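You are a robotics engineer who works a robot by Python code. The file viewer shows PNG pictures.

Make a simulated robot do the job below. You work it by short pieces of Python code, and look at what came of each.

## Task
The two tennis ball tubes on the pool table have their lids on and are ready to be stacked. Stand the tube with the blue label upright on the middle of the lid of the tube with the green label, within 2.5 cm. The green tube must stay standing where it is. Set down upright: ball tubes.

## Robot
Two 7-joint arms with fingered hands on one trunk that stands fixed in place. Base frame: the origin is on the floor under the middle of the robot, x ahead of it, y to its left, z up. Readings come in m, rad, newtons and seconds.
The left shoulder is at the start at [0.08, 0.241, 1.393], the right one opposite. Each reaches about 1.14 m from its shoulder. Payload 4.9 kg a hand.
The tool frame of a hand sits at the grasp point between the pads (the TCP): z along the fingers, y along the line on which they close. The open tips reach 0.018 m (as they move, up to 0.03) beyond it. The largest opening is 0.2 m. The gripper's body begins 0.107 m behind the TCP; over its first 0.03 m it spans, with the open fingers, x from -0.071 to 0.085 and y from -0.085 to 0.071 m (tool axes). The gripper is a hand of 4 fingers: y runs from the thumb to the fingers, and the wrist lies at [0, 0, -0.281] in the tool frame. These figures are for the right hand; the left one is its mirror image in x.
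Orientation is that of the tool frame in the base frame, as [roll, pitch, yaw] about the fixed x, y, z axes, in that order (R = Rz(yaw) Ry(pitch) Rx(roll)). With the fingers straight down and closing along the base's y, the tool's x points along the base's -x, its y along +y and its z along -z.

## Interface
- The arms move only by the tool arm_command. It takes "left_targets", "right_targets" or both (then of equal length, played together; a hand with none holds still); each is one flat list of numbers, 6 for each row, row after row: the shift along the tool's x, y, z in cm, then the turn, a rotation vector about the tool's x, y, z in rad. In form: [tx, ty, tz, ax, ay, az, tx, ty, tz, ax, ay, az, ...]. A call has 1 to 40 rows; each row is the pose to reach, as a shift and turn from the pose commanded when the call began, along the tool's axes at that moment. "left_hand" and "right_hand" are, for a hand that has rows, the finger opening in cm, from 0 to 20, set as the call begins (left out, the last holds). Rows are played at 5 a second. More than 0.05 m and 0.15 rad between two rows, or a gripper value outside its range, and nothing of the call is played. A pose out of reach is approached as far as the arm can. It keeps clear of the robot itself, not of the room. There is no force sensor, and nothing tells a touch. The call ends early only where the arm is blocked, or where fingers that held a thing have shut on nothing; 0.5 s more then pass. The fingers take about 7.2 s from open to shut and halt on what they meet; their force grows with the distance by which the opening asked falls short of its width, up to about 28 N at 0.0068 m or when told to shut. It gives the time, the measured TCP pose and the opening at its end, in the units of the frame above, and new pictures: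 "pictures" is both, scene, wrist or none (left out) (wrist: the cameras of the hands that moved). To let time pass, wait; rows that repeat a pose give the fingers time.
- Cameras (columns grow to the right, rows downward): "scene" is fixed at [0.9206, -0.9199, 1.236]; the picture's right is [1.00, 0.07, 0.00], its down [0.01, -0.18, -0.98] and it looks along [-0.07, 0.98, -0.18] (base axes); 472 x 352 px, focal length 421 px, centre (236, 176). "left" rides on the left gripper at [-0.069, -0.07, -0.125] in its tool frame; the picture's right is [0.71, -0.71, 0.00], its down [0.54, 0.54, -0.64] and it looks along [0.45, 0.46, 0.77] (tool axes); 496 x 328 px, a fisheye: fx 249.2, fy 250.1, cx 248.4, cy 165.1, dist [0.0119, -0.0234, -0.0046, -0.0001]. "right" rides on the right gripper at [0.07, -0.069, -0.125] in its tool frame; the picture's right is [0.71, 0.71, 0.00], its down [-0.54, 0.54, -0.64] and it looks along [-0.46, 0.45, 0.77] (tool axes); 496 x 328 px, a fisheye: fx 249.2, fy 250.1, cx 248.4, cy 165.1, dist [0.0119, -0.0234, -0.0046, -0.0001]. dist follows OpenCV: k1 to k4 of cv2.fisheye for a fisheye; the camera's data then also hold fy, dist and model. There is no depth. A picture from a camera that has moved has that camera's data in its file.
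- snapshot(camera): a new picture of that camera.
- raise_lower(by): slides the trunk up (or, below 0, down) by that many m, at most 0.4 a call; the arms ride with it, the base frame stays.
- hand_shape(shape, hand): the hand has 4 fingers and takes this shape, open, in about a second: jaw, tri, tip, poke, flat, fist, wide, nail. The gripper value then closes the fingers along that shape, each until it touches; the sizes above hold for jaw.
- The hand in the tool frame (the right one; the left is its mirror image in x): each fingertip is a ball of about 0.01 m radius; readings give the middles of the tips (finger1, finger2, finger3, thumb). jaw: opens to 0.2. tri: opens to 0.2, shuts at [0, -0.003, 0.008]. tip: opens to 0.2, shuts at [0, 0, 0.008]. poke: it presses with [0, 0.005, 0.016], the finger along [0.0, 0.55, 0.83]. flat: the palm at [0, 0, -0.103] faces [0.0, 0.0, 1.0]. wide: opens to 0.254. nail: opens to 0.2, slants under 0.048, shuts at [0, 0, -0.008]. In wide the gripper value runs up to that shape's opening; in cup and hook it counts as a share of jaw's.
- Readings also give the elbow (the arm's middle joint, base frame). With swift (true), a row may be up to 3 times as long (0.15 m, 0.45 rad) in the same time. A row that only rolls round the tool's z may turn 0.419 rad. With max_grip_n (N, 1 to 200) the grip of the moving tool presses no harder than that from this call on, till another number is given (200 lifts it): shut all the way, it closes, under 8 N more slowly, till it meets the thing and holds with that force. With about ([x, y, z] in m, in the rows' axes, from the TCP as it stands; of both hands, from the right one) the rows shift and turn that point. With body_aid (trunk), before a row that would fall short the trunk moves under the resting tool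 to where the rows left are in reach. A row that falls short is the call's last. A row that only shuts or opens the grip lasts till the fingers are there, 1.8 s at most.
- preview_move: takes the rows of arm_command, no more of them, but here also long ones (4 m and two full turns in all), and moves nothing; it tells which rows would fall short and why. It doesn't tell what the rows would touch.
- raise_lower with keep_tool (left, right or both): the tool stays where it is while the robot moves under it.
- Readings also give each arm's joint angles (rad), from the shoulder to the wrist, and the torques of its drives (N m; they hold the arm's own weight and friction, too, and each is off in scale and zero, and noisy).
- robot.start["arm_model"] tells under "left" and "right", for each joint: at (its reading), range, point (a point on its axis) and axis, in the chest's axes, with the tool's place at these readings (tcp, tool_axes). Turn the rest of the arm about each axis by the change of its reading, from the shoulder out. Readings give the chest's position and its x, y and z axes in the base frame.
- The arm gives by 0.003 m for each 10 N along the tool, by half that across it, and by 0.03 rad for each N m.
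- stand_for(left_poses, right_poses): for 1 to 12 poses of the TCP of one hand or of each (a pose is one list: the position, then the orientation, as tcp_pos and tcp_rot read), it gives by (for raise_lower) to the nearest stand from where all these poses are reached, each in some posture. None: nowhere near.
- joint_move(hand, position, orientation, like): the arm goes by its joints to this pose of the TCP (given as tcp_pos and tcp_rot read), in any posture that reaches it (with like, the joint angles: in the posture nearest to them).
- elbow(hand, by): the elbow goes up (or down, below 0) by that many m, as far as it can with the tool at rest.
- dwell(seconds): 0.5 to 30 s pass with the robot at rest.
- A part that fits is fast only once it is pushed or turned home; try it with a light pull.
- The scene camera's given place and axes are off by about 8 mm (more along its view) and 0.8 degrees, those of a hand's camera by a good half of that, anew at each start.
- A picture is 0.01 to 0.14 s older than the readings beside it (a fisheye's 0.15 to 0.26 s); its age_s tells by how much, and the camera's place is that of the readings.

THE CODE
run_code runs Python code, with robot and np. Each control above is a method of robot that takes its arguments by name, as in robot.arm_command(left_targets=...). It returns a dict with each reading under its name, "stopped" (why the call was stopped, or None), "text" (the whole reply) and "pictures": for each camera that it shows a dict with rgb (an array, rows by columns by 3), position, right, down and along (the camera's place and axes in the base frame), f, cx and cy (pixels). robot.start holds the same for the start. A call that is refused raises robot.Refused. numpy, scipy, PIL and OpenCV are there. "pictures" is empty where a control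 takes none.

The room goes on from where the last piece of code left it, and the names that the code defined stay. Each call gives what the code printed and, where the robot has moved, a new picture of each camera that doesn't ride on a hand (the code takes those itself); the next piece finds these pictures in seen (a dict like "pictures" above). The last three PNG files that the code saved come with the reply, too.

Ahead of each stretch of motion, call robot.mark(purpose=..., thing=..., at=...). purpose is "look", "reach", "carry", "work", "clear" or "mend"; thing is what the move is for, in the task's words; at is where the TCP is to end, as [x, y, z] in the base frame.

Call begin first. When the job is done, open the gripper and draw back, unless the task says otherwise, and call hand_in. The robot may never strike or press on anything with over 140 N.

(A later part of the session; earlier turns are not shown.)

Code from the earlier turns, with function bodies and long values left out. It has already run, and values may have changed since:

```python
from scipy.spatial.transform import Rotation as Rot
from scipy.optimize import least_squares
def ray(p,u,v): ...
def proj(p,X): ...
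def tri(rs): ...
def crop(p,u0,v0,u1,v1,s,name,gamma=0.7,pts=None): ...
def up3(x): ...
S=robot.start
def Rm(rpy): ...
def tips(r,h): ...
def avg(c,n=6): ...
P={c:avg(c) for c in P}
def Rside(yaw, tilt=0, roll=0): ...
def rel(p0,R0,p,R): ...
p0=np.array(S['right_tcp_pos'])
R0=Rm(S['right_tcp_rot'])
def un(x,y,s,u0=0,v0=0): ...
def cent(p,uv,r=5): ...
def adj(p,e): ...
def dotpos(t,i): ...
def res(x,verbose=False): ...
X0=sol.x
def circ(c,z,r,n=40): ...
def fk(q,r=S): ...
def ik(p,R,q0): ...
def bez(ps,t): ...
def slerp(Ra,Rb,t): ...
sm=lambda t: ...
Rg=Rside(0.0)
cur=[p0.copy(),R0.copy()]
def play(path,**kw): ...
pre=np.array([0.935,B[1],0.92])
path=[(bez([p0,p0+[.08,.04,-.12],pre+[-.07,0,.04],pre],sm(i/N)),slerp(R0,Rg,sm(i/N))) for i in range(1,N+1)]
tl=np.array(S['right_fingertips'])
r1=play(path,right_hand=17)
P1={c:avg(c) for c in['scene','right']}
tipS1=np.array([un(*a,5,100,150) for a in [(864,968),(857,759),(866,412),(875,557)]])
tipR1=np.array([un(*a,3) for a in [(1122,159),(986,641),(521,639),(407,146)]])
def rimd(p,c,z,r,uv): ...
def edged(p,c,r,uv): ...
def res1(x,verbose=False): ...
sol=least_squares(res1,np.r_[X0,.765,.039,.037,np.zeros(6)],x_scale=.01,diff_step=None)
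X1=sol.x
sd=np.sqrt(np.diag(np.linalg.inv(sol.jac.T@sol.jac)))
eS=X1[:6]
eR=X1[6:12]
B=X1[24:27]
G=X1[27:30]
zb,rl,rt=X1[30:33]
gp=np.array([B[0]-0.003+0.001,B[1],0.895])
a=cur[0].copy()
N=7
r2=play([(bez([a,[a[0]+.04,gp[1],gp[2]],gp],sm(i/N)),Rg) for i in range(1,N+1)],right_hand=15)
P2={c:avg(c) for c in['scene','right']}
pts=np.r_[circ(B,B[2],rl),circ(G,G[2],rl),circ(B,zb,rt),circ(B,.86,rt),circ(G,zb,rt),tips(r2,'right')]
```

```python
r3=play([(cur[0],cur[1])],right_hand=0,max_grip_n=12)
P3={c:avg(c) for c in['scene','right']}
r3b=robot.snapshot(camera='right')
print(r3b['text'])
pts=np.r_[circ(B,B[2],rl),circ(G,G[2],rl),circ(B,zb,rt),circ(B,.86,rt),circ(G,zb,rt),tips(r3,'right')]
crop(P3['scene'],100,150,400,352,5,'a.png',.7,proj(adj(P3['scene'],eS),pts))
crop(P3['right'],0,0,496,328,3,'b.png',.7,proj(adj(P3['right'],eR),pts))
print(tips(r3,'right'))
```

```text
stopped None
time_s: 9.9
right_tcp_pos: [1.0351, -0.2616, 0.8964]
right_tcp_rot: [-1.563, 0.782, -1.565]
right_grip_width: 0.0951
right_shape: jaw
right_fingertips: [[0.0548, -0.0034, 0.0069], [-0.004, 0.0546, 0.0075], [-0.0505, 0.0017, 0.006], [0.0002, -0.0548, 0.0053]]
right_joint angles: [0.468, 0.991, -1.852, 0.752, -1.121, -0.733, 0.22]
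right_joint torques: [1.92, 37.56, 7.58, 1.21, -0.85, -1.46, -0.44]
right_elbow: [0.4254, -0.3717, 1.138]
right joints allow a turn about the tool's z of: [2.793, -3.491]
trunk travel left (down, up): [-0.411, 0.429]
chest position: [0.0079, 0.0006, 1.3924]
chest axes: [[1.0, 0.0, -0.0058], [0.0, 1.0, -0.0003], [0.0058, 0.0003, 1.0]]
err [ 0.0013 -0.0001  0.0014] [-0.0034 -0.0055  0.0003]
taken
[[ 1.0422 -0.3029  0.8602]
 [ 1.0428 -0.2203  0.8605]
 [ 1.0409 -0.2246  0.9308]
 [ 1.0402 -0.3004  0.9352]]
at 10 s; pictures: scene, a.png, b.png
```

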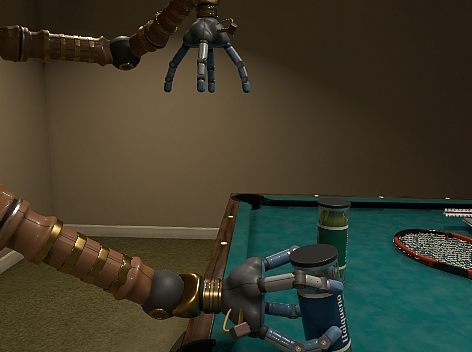

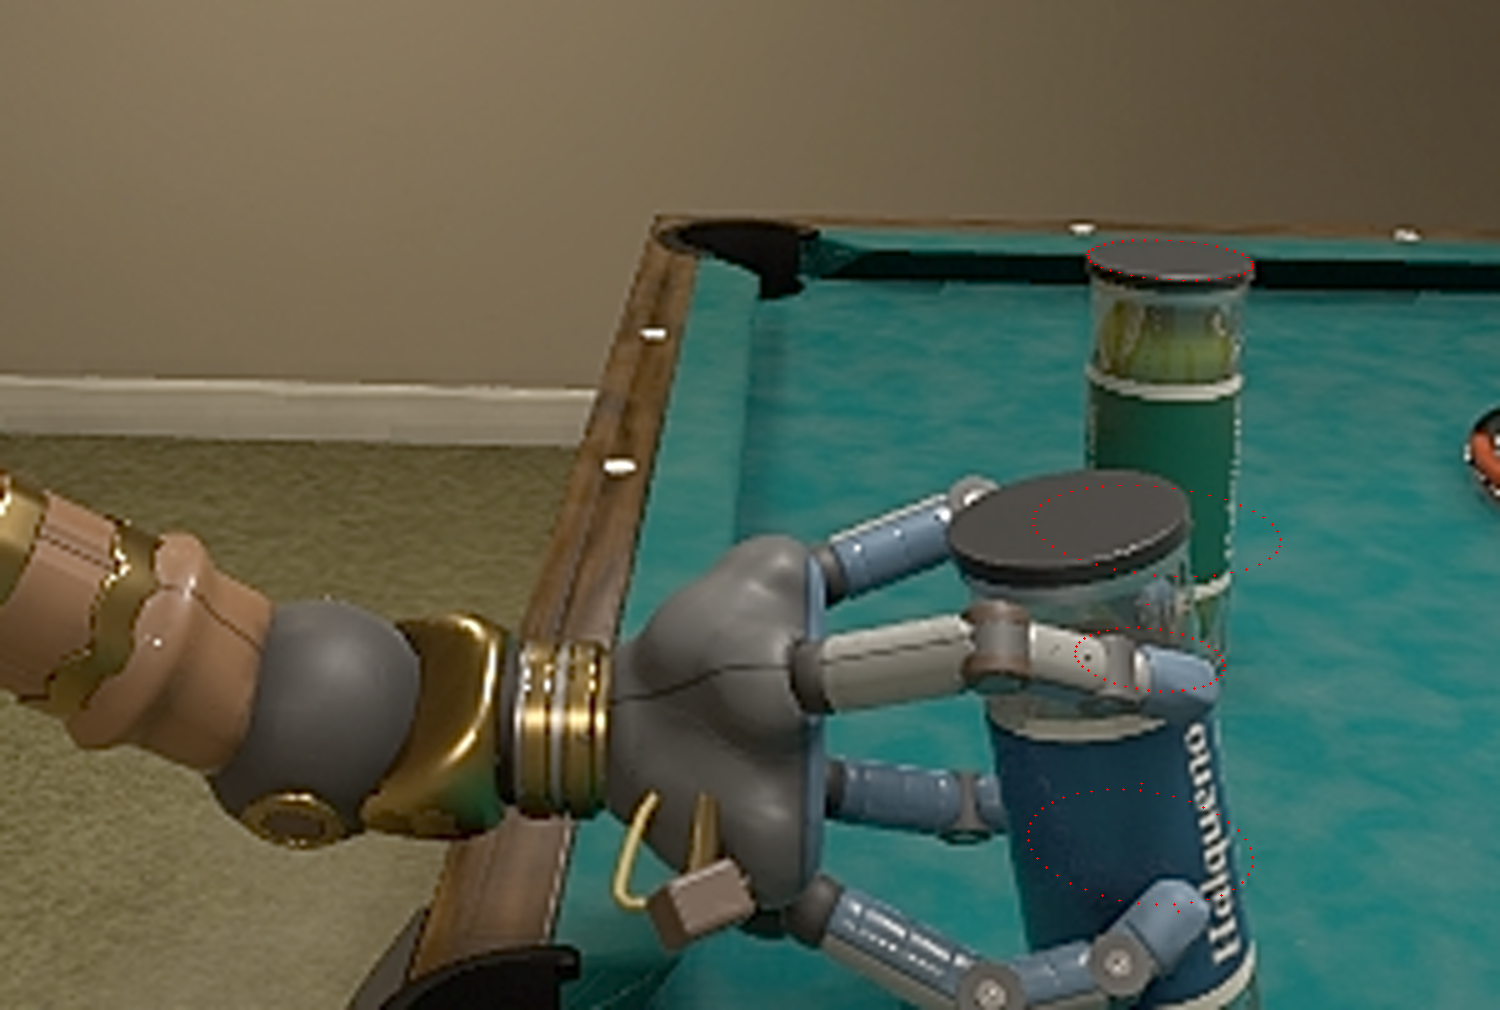

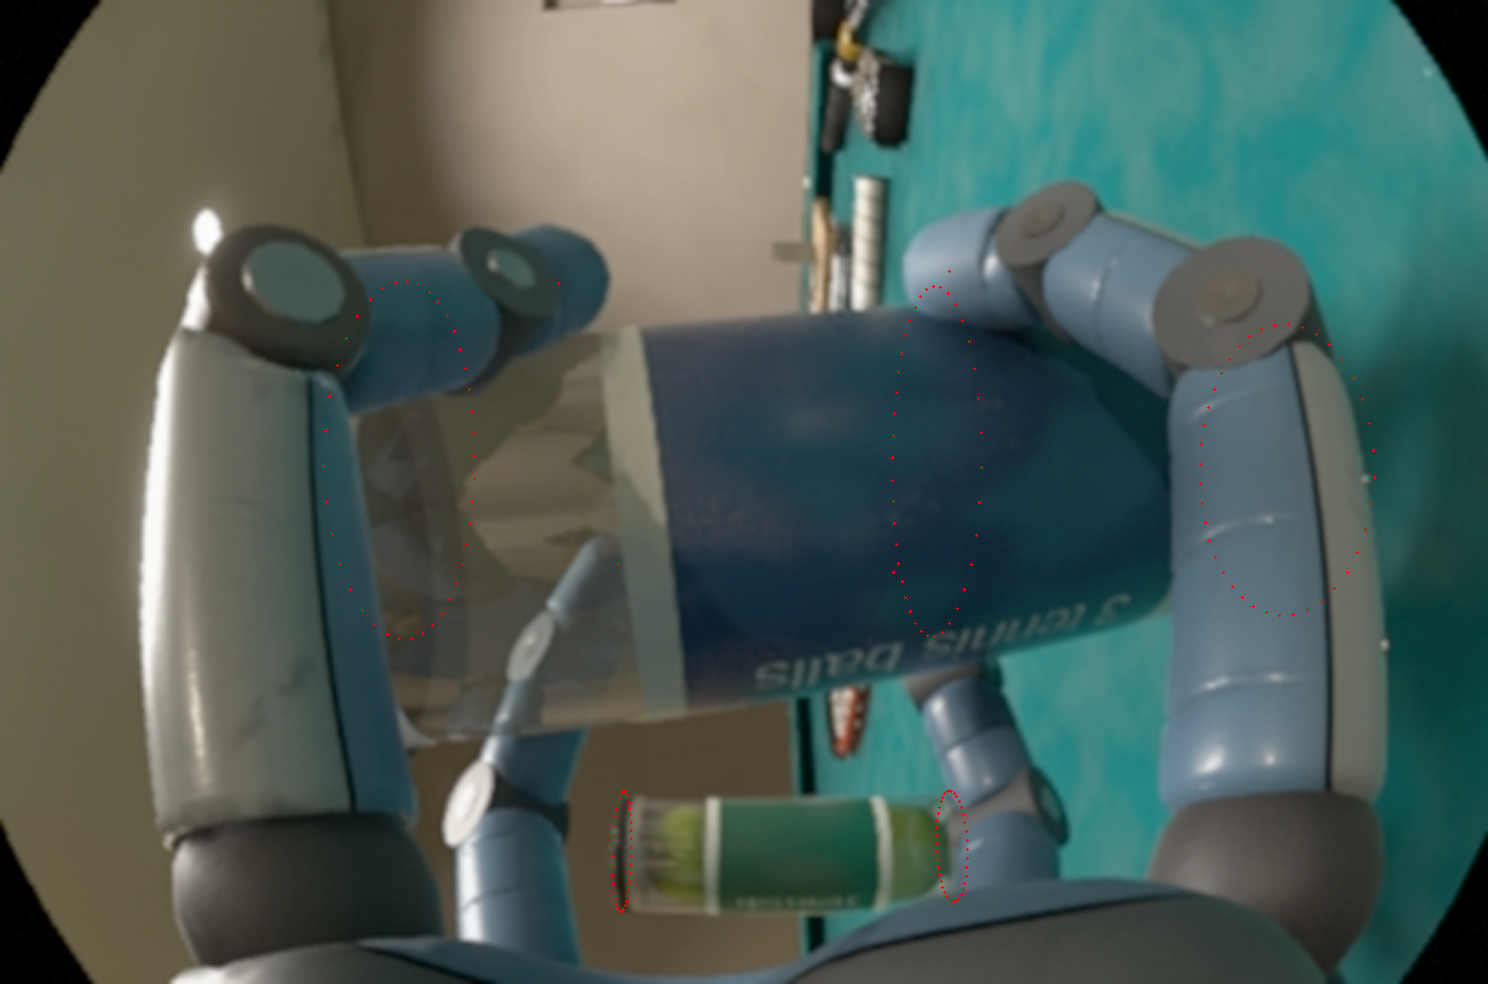

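```python
H=B[2]-zb
def axis_of(x): a=np.array([x[3],x[4],1.]);return a/np.linalg.norm(a)
def circ3(c,a,r,n=40):
    u=np.cross(a,[0,1,0]);u/=np.linalg.norm(u);v=np.cross(a,u);t=np.linspace(0,2*np.pi,n,endpoint=False)
    return c+r*(np.outer(np.cos(t),u)+np.outer(np.sin(t),v))
def rim3(p,c,a,r,uv):
    Q=proj(p,circ3(c,a,r,720));i=np.argmin(np.linalg.norm(Q-uv,axis=1));t=Q[(i+1)%720]-Q[i-1];t/=np.linalg.norm(t)
    d=uv-Q[i];return t[0]*d[1]-t[1]*d[0]
def edge3(p,c,a,r,uv):
    o,d=ray(p,*uv);n=np.cross(d,a);n/=np.linalg.norm(n)
    return (abs(n@(c-o))-r)/np.linalg.norm(c-.1*a-o)*p['f']
def fit(obs,x0):
    def f(x):
        c=x[:3];a=axis_of(x);r=[]
        for kind,p,uv,s,*e in obs:
            if kind=='edge': r.append(edge3(p,c,a,rt,uv)/s)
            elif kind=='top': r+=list((proj(p,c)[0]-uv)/s)
            else: r.append(rim3(p,c-e[0]*a,a,e[1],uv)/s)
        return np.array(r)
    s=least_squares(f,x0,x_scale=.01);print('res',s.fun.round(1));print('sd',np.sqrt(np.diag(np.linalg.inv(s.jac.T@s.jac))))
    return s.x[:3],axis_of(s.x)
# label edges on the standing tube
Cr=adj(P2['right'],eR)
from scipy.optimize import brentq
def ring_depth(p,c,uv):
    o,d=ray(p,*uv);w=o[:2]-c[:2];A=d[:2]@d[:2];b=w@d[:2];t=(-b-np.sqrt(b*b-A*(w@w-rt**2)))/A
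    return c[2]-(o+t*d)[2]
print([ring_depth(Cr,B,un(*a,3)) for a in [(668,470),(1197,470)]],[ring_depth(adj(P1['right'],eR),B,un(*a,3)) for a in [(784,285),(1103,295)]])
Cs=adj(P3['scene'],eS);Cr=adj(P3['right'],eR)
obs=[('top',Cs,un(1068,520,5,100,150),.5)]+[('edge',Cs,un(*a,5,100,150),.6) for a in [(992,735),(1025,920),(1217,720),(1252,940)]]+[('edge',Cr,un(*a,3),1.5) for a in [(640,327),(780,313),(890,308),(690,713),(860,685),(1100,630)]]
c3,a3=fit(obs,np.r_[B,0,0]);print(c3,a3,c3-H*a3)
Rh=Rm(r3['right_tcp_rot']);ph=np.array(r3['right_tcp_pos'])
print('tool',Rh.T@(c3-H*a3-ph),Rh.T@a3)
tilt=np.arctan2(-a3[0],a3[2]);print(tilt)
way=[([1.04,-.26,1.0],Rside(0,tilt)),([1.06,-.15,1.15],Rside(.1,tilt)),([1.11,.1,1.15],Rside(.32,tilt)),([1.115,.103,1.10],Rside(.32,tilt))]
print(robot.preview_move(right_targets=sum([rel(*cur,*w) for w in way],[]))['text'])
q=np.array(r3['right_joint angles'])
for p,R in way:
    q,e=ik(np.array(p),R,q);print(q,e)
```

```text
[np.float64(0.06155195448502582), np.float64(0.1574870379288319)] [np.float64(0.061509421809292975), np.float64(0.157927207281102)]
res [-0.2  0.  -0.2 -0.1  0.3  0.3  0.2  0.6  0.2  0.7  0.7  0.2]
sd [0.0008 0.002  0.0011 0.0082 0.0223]
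[ 1.0075 -0.2593  0.9747] [-0.1957 -0.0016  0.9807] [ 1.0489 -0.259   0.7676]
tool [0.089  0.0933 0.0131] [-0.6907 -0.6976 -0.1903]
0.19700387655869397
every row is in reach
right fingertips at the last pose, as now bent (base frame): [[1.127, 0.064, 1.064], [1.101, 0.143, 1.064], [1.114, 0.142, 1.133], [1.139, 0.071, 1.138]]
[ 0.5921  1.3033 -2.012   1.1665 -0.419  -0.6862 -0.2227] 0.00886900211884776
[ 0.4961  1.551  -1.9934  1.308  -0.0971 -0.6954 -0.3745] 0.003439875987287124
[ 0.0206  1.4724 -1.9638  0.7485 -0.0759 -0.3999 -0.3782] 0.007162605129423884
[-0.0543  1.3696 -1.91    0.5652 -0.2605 -0.3286 -0.2621] 0.006059542032870029
at 10 s; pictures: scene
```

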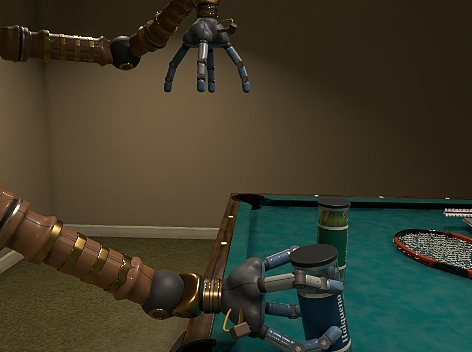

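```python
bt=Rh.T@(c3-H*a3-ph);at=Rh.T@a3
def upright(yaw,at):
    R=Rside(yaw);v=R@at;ax=np.cross(v,[0,0,1]);s=np.linalg.norm(ax)
    return Rot.from_rotvec(ax/s*np.arcsin(s)).as_matrix()@R
Rf=upright(.32,at);pf=G-Rf@bt
robot.mark(purpose='carry',thing='tube with the blue label',at=[float(v) for v in pf])
Rmid=upright(.2,at);pm=np.array([1.07,-.05,G[2]+.05])-Rmid@bt
print(pf,pm)
a=cur[0].copy();Ra=cur[1].copy();N=16
path=[(bez([a,a+[0,0,.14],pm+[-.02,-.13,0],pm],sm(i/N)),slerp(Ra,Rmid,sm((i-1)/(N-1)))) for i in range(1,N+1)]
print(np.array([p+R@bt for p,R in path]))
r4=play(path)
P4={c:avg(c) for c in['scene','right']}
def show(r,Pn,box=(200,60,400,300),s=5):
    Rh=Rm(r['right_tcp_rot']);ph=np.array(r['right_tcp_pos']);b=ph+Rh@bt;a=Rh@at;c=b+H*a
    pts=np.r_[circ3(c,a,rl),circ3(b,a,rt),circ3(c-.0615*a,a,rt),circ3(c-.1577*a,a,rt),circ(G,G[2],rl),tips(r,'right')]
    crop(Pn['scene'],*box,s,'a.png',.7,proj(adj(Pn['scene'],eS),pts))
    crop(Pn['right'],0,0,496,328,3,'b.png',.7,proj(adj(Pn['right'],eR),pts))
    print('bottom',b,'axis',a)
show(r4,P4)
```

```text
[1.1107 0.0985 1.103 ] [ 1.082  -0.0501  1.153 ]
[[ 1.0469 -0.2584  0.7701]
 [ 1.0467 -0.2581  0.782 ]
 [ 1.0464 -0.2568  0.8009]
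 [ 1.0462 -0.2534  0.8257]
 [ 1.0465 -0.2469  0.8548]
 [ 1.0476 -0.2364  0.8862]
 [ 1.0495 -0.2215  0.9176]
 [ 1.0522 -0.2022  0.947 ]
 [ 1.0554 -0.1793  0.9724]
 [ 1.0588 -0.1539  0.9926]
 [ 1.062  -0.1279  1.0072]
 [ 1.0649 -0.103   1.0164]
 [ 1.0671 -0.0813  1.0214]
 [ 1.0687 -0.0644  1.0234]
 [ 1.0697 -0.0537  1.024 ]
 [ 1.07   -0.05    1.024 ]]
stopped None
time_s: 13.5
right_tcp_pos: [1.0805, -0.0481, 1.1533]
right_tcp_rot: [-1.83, 0.766, -1.559]
right_grip_width: 0.0944
right_shape: jaw
right_fingertips: [[0.0544, -0.0027, 0.0076], [-0.0027, 0.0546, 0.008], [-0.0503, 0.0001, 0.0066], [-0.0001, -0.0548, 0.0066]]
right_joint angles: [0.38, 1.45, -1.834, 1.194, -0.106, -0.628, -0.548]
right_joint torques: [0.6, 40.52, 13.87, -0.73, -1.37, -0.13, -0.55]
right_elbow: [0.5062, -0.3647, 1.328]
right joints allow a turn about the tool's z of: [6.283, -3.142]
trunk travel left (down, up): [-0.411, 0.429]
chest position: [0.0082, 0.0018, 1.3948]
chest axes: [[1.0, 0.0, -0.0062], [0.0, 1.0, -0.0008], [0.0062, 0.0008, 1.0]]
err [-0.0015  0.002   0.0003] [ 0.0036 -0.0051 -0.0064]
bottom [ 1.0692 -0.0475  1.0242] axis [-0.0051 -0.0036  1.    ]
at 14 s; pictures: scene, a.png, b.png
```

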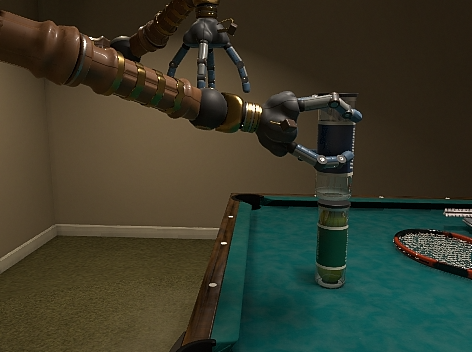

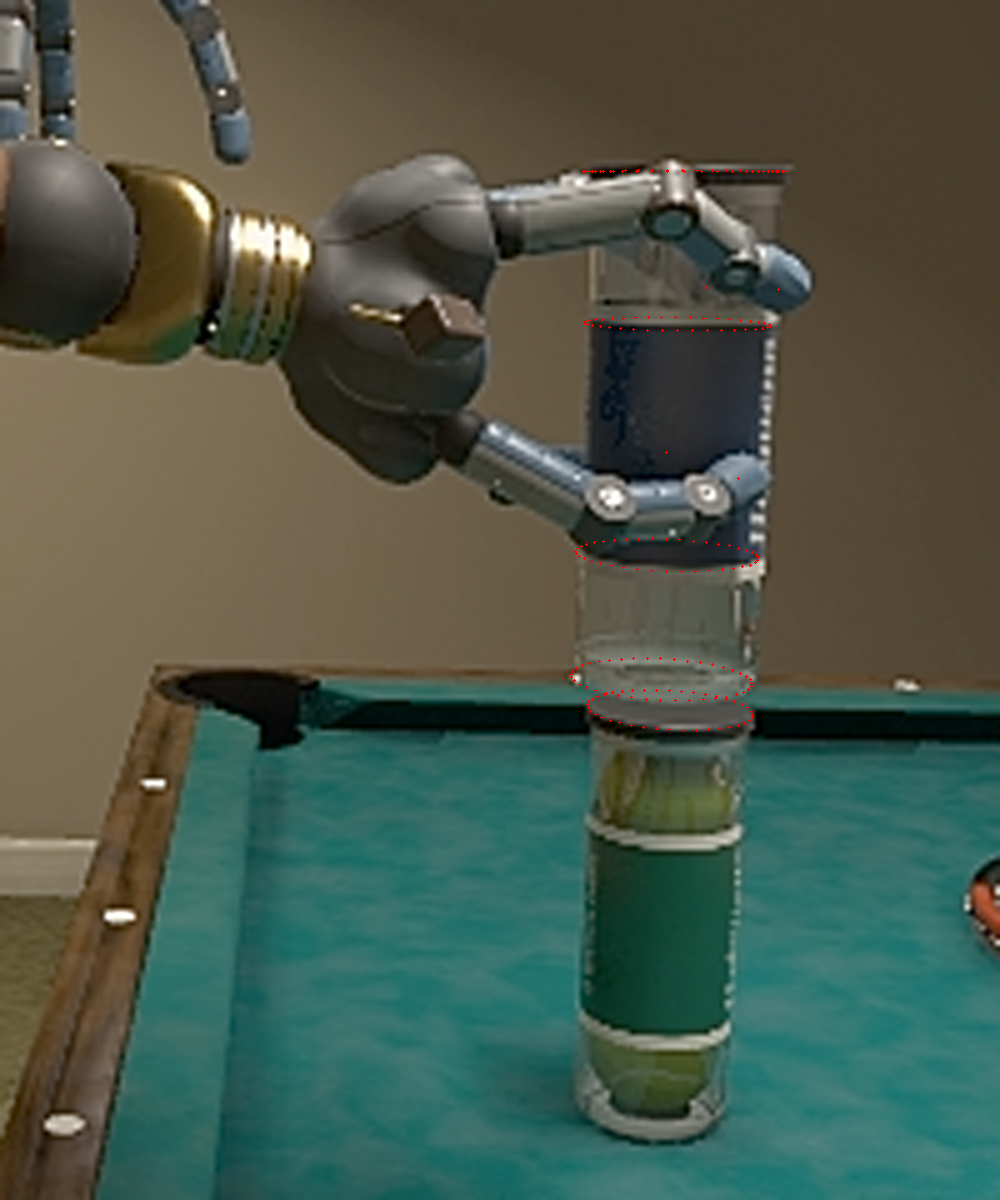

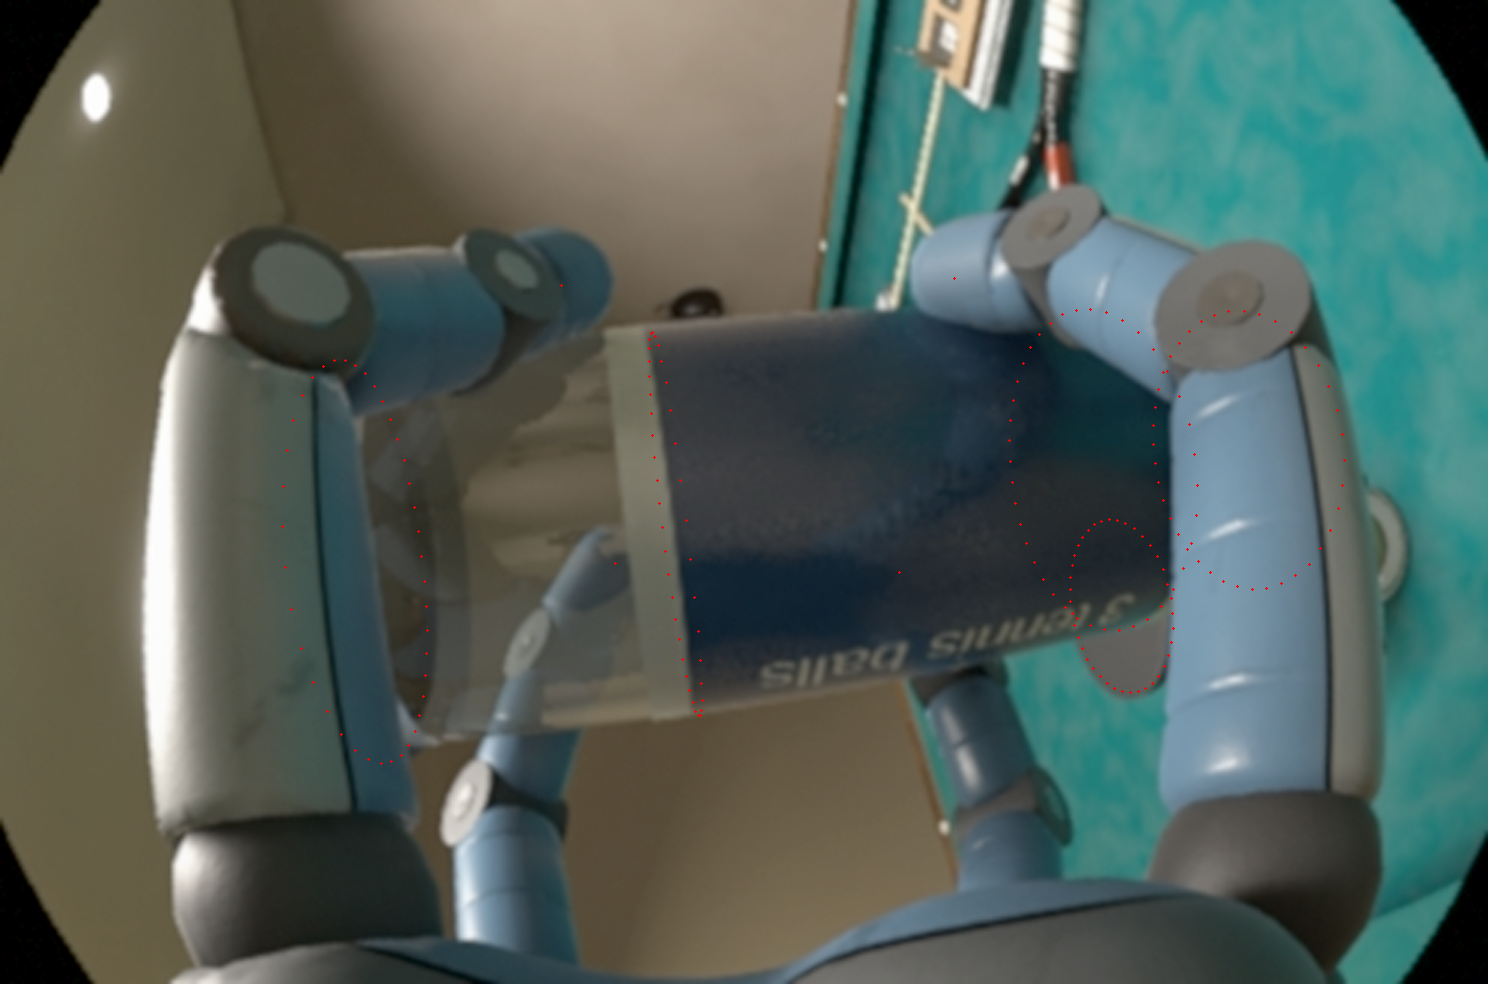

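```python
from scipy.ndimage import map_coordinates, gaussian_filter
def snap(p,uv,n,w=2.5):
    im=gaussian_filter(p['rgb'].astype(float),(.6,.6,0));n=np.array(n,float);n/=np.linalg.norm(n)
    t=np.linspace(-w,w,51);Q=np.array(uv)+np.outer(t,n)
    f=lambda Q:np.stack([map_coordinates(im[...,k],[Q[:,1],Q[:,0]],order=3) for k in range(3)],1)
    g=np.linalg.norm(f(Q+.5*n)-f(Q-.5*n),axis=1);return Q[np.argmax(g)]
Cs=adj(P4['scene'],eS);Cr=adj(P4['right'],eR)
ow=[('edge',Cr,snap(Cr,un(*a,3),[0,1]),.5) for a in [(740,316),(780,313),(810,312),(720,709),(770,702),(830,691),(890,679),(1110,626),(1140,615)]]
ow+=[('rim',Cr,snap(Cr,un(*a,3),[1,0]),.5,.0615,rt) for a in [(650,350),(653,400),(659,470),(666,540),(676,610),(688,680)]]
os_=[('edge',Cs,snap(Cs,un(*a,5,200,60),[1,0],1.2),.5) for a in [(592,340),(590,380),(587,430),(581,570)]]+[('edge',Cs,un(*a,5,200,60),.7) for a in [(778,318),(764,572),(756,680)]]
Rh=Rm(r4['right_tcp_rot']);ph=np.array(r4['right_tcp_pos'])
c0=ph+Rh@(bt+H*at)
for o in (ow,ow+os_):
    c,a=fit(o,np.r_[c0,0,0]);print(c,a,c-H*a)
crop(P4['scene'],300,80,380,220,9,'a.png',.6)
pts=np.r_[circ(G,G[2],rl),circ(G,zb,rt)]
crop(P4['right'],340,130,496,250,8,'b.png',.7,proj(Cr,pts))
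```

```text
res [-1.1 -1.6  2.7  0.2 -0.1 -0.1  0.6  0.7 -1.3 -0.4 -0.4 -0.6  0.3  0.3  0.9]
sd [0.0006 0.0009 0.0002 0.0057 0.0096]
[ 1.0741 -0.041   1.2356] [0.0381 0.0677 0.997 ] [ 1.0661 -0.0553  1.025 ]
res [-0.7 -1.2  3.1  0.2 -0.   0.2  1.1  1.9  0.1  0.4 -0.4 -0.9  0.   0.4 -0.3 -0.  -1.  -1.5 -4.   0.   1.4  1.4]
sd [0.0004 0.0006 0.0001 0.0031 0.0061]
[ 1.0735 -0.0415  1.2353] [0.0287 0.0578 0.9979] [ 1.0675 -0.0538  1.0245]
at 14 s; pictures: a.png, b.png
```

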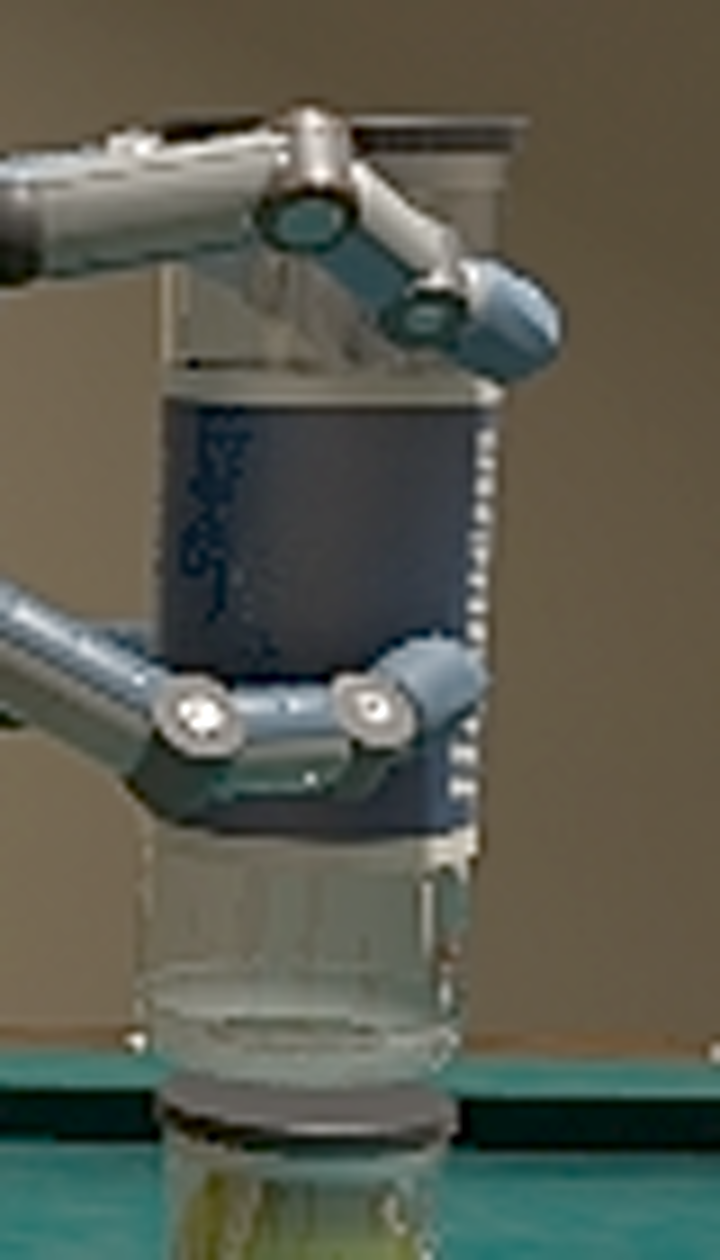

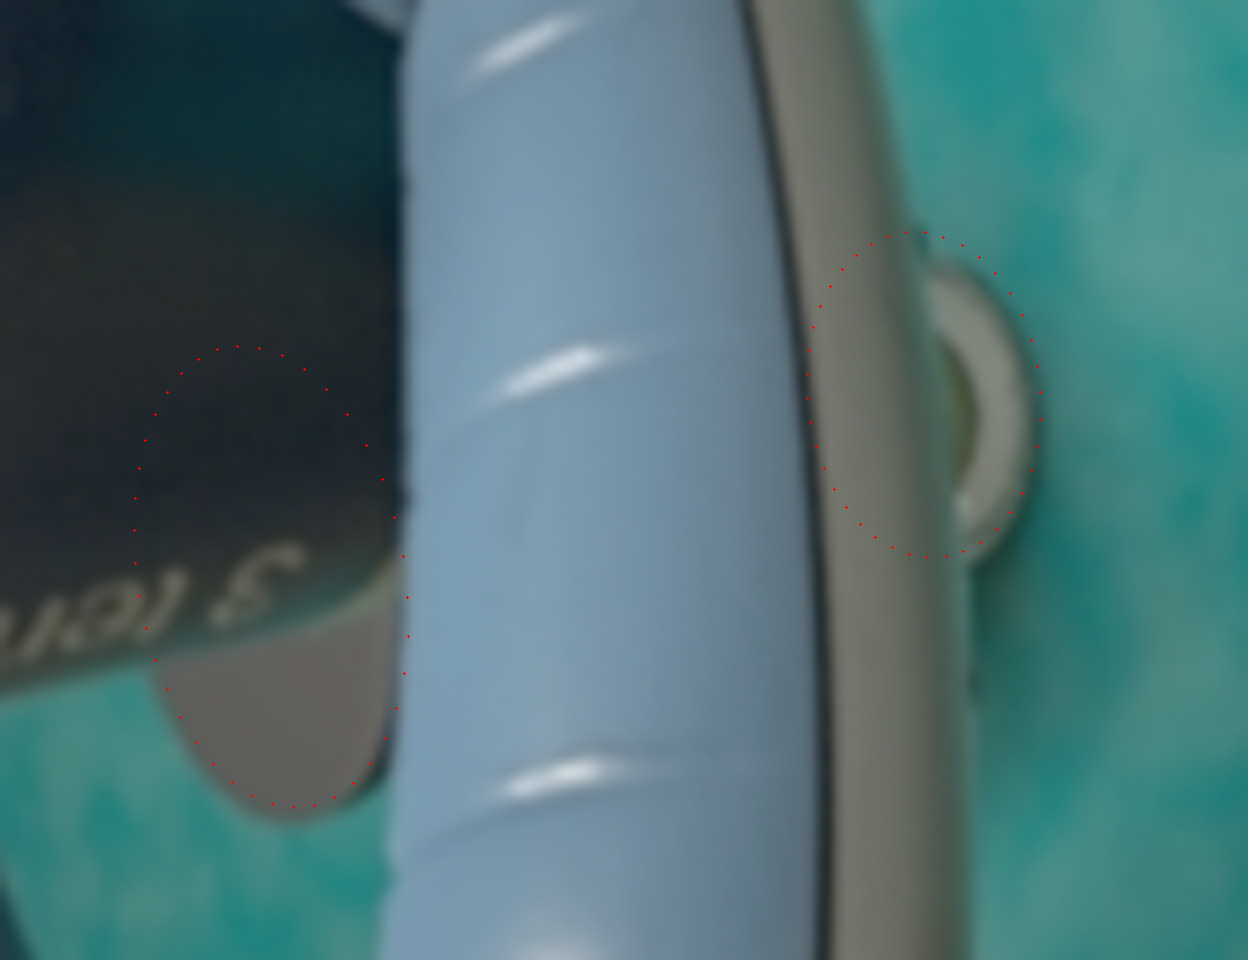

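```python
Cr2=adj(P2['right'],eR)
o2=[('edge',Cr2,snap(Cr2,un(*a,3),[0,1]),.5) for a in [(700,291),(740,291),(780,291),(950,295),(1050,302),(1120,310),(700,648),(760,648),(900,645),(1070,638),(1120,636)]]
o2+=[('rim',Cr2,snap(Cr2,un(*a,3),[1,0]),.25,.0615,rt) for a in [(677,310),(673,350),(670,400),(668,470),(668,540),(671,590),(675,630)]]
c,a=fit(o2,np.r_[B,0,0]);print('standing',c,a,c-H*a)
rs=[('rim',Cs,snap(Cs,un(x,405,9,300,80),[0,1],1.5),.2,.0615,rt) for x in range(185,470,30)]
rs+=[('rim',Cs,snap(Cs,un(x,836,9,300,80),[0,1],1.5),.2,.1577,rt) for x in range(230,460,30)]
print(np.array([o[2] for o in rs]).T)
def fit2(ow,os_):
    def f(x):
        c=x[:3];a=axis_of(x);r=[]
        for kind,p,uv,s,*e in ow+os_:
            cc=c+(x[5:8] if p is Cs else 0)
            r.append(edge3(p,cc,a,rt,uv)/s if kind=='edge' else rim3(p,cc-e[0]*a,a,e[1],uv)/s)
        return np.r_[r,x[5:8]/.003]
    s=least_squares(f,np.r_[1.0735,-.0415,1.2353,.02,.04,0,0,0],x_scale=.01,loss='soft_l1');print(s.fun.round(1),s.x);return s.x[:3],axis_of(s.x)
lidrim=[('rim',Cs,snap(Cs,un(x,122,9,300,80),[0,1],1.),.3,0,rl) for x in (200,240,400,450,490)]
os2=[('edge',Cs,un(*a,9,300,80),.4) for a in [(163,400),(158,580),(146,840),(140,1000),(501,395),(478,845),(466,1030)]]
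c,a=fit2(ow,os2+rs);print('held',c,a,c-H*a)
print(tips(r4,'right')-c-np.outer((tips(r4,'right')-c)@a,a),np.linalg.norm(np.cross(tips(r4,'right')-c,a),axis=1))
print('old model',np.linalg.norm(np.cross(tips(r4,'right')-c0,Rh@at),axis=1))
pts=np.r_[circ3(c,a,rl),circ3(c-H*a,a,rt),circ3(c-.0615*a,a,rt),circ3(c-.1577*a,a,rt),circ3(c-.11*a,a,rt)]
crop(P4['scene'],300,80,380,220,9,'a.png',.6,proj(Cs,pts))
crop(P4['right'],90,70,420,270,5,'b.png',.6,proj(Cr,pts))
```

```text
res [-0.1 -0.3  0.  -0.   0.2  0.3  2.5 -2.9  0.1  0.2  0.1  0.2 -0.4  0.7 -0.3  0.4 -0.6 -0.1]
sd [0.0007 0.0005 0.0002 0.0057 0.0046]
standing [ 1.0343 -0.2601  0.9739] [-0.0032 -0.0022  1.    ] [ 1.035  -0.2596  0.7627]
[[320.1111 323.4444 326.7778 330.1111 333.4444 336.7778 340.1111 343.4444 346.7778 350.1111 325.1111 328.4444 331.7778 335.1111 338.4444 341.7778
  345.1111 348.4444]
 [123.6556 124.4356 124.4956 124.4956 124.4956 124.4956 124.4956 124.4956 124.4956 124.4956 172.5044 172.5044 172.6844 173.3444 173.4044 173.2244
  172.5644 172.5044]]
[-0.4 -0.8  3.7 -0.9 -0.9 -0.5  0.6  2.2  0.5 -0.2  0.2  0.8 -0.1 -0.5  1.   1.4  0.1 -0.4 -1.1 -1.   0.8  0.9 -0.2  1.3  0.8  0.2 -0.5 -1.  -1.5
 -1.9 -1.3 -0.5  1.5 -0.3 -0.8  1.5  1.3  0.2 -2.7 -1.9  0.5 -0.  -0. ] [ 1.0723 -0.0429  1.2354  0.0175  0.043   0.0015 -0.     -0.0001]
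held [ 1.0723 -0.0429  1.2354] [0.0174 0.0429 0.9989] [ 1.0686 -0.0519  1.0244]
[[ 0.0188 -0.0396  0.0014]
 [ 0.0035  0.0397 -0.0018]
 [ 0.0149  0.0343 -0.0017]
 [ 0.0298 -0.0385  0.0011]] [0.0439 0.0399 0.0375 0.0487]
old model [0.0447 0.0399 0.0416 0.0483]
at 14 s; pictures: a.png, b.png
```

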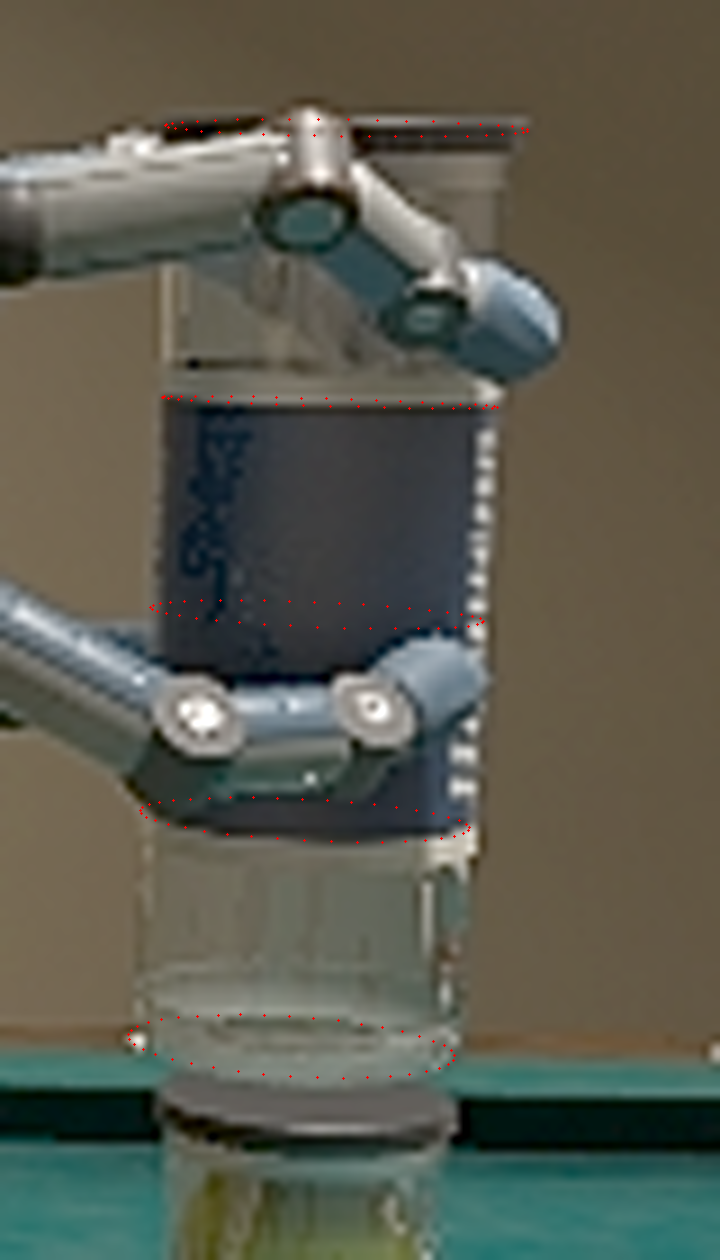

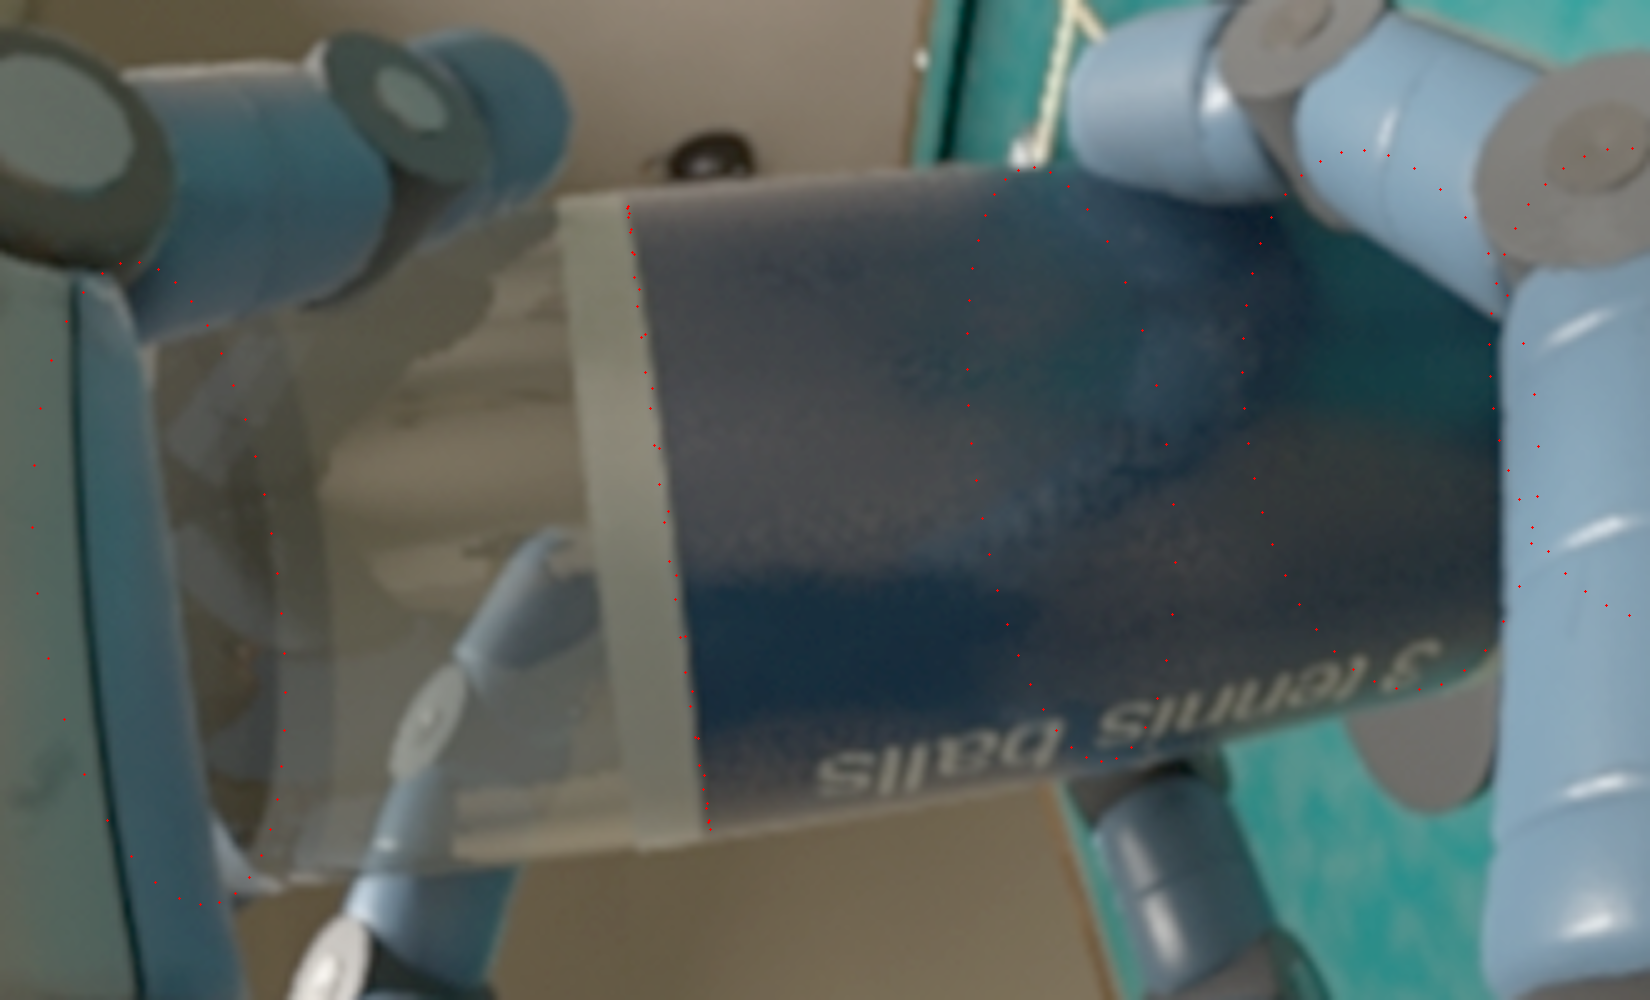

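```python
mid=c-.09*a
a=axis_of([0,0,0,.01,.03]);b=mid-(H-.09)*a
bt=Rh.T@(b-ph);at=Rh.T@a
Gt=np.array([1.0975,0.097,G[2]])
Rf=upright(.32,at);pf=Gt-Rf@bt
robot.mark(purpose='carry',thing='tube with the blue label',at=[float(v) for v in pf])
s=cur[0].copy();Ra=cur[1].copy();N=10;e=pf+[0,0,.012]
path=[(bez([s,(s+e)/2*[1,1,0]+[0,0,s[2]],e+[0,0,.035],e],sm(i/N)),slerp(Ra,Rf,sm(i/(N-1)))) for i in range(1,N+1)]
print(np.array([p+R@bt for p,R in path]))
print(robot.preview_move(right_targets=sum([rel(*cur,*w) for w in path+[(pf-[0,0,.003],Rf)]],[]))['text'])
r5=play(path)
P5={c:avg(c) for c in['scene','right']}
show(r5,P5,(290,105,380,245),9)
crop(P5['scene'],305,170,365,225,16,'c.png',.6)
```

```text
[[ 1.0713 -0.0474  1.0241]
 [ 1.0742 -0.0316  1.024 ]
 [ 1.0786 -0.0074  1.0235]
 [ 1.0837  0.0214  1.0218]
 [ 1.0889  0.0498  1.0182]
 [ 1.0931  0.0729  1.0121]
 [ 1.0958  0.0879  1.0038]
 [ 1.0971  0.095   0.9952]
 [ 1.0975  0.0969  0.9885]
 [ 1.0975  0.097   0.986 ]]
every row is in reach
right fingertips at the last pose, as now bent (base frame): [[1.119, 0.059, 1.063], [1.094, 0.137, 1.065], [1.108, 0.134, 1.136], [1.131, 0.064, 1.137]]
stopped None
time_s: 16.8
right_tcp_pos: [1.1056, 0.0983, 1.1165]
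right_tcp_rot: [-1.815, 0.791, -1.422]
right_grip_width: 0.094
right_shape: jaw
right_fingertips: [[0.0544, -0.0027, 0.0076], [-0.0027, 0.0546, 0.008], [-0.0503, 0.0001, 0.0066], [-0.0001, -0.0548, 0.0066]]
right_joint angles: [0.066, 1.344, -1.744, 0.782, -0.271, -0.422, -0.442]
right_joint torques: [1.25, 44.34, 9.89, -0.34, -0.96, -0.23, -0.47]
right_elbow: [0.5134, -0.2297, 1.2877]
right joints allow a turn about the tool's z of: [6.283, -3.316]
trunk travel left (down, up): [-0.411, 0.429]
chest position: [0.0094, 0.0015, 1.3941]
chest axes: [[1.0, 0.0, -0.0062], [0.0, 1.0, -0.0013], [0.0062, 0.0013, 1.0]]
err [-0.0017  0.0017  0.0014] [-0.0047 -0.0009  0.0028]
bottom [1.0959 0.0981 0.9874] axis [-0.0009  0.0047  1.    ]
at 17 s; pictures: scene, a.png, b.png, c.png
```

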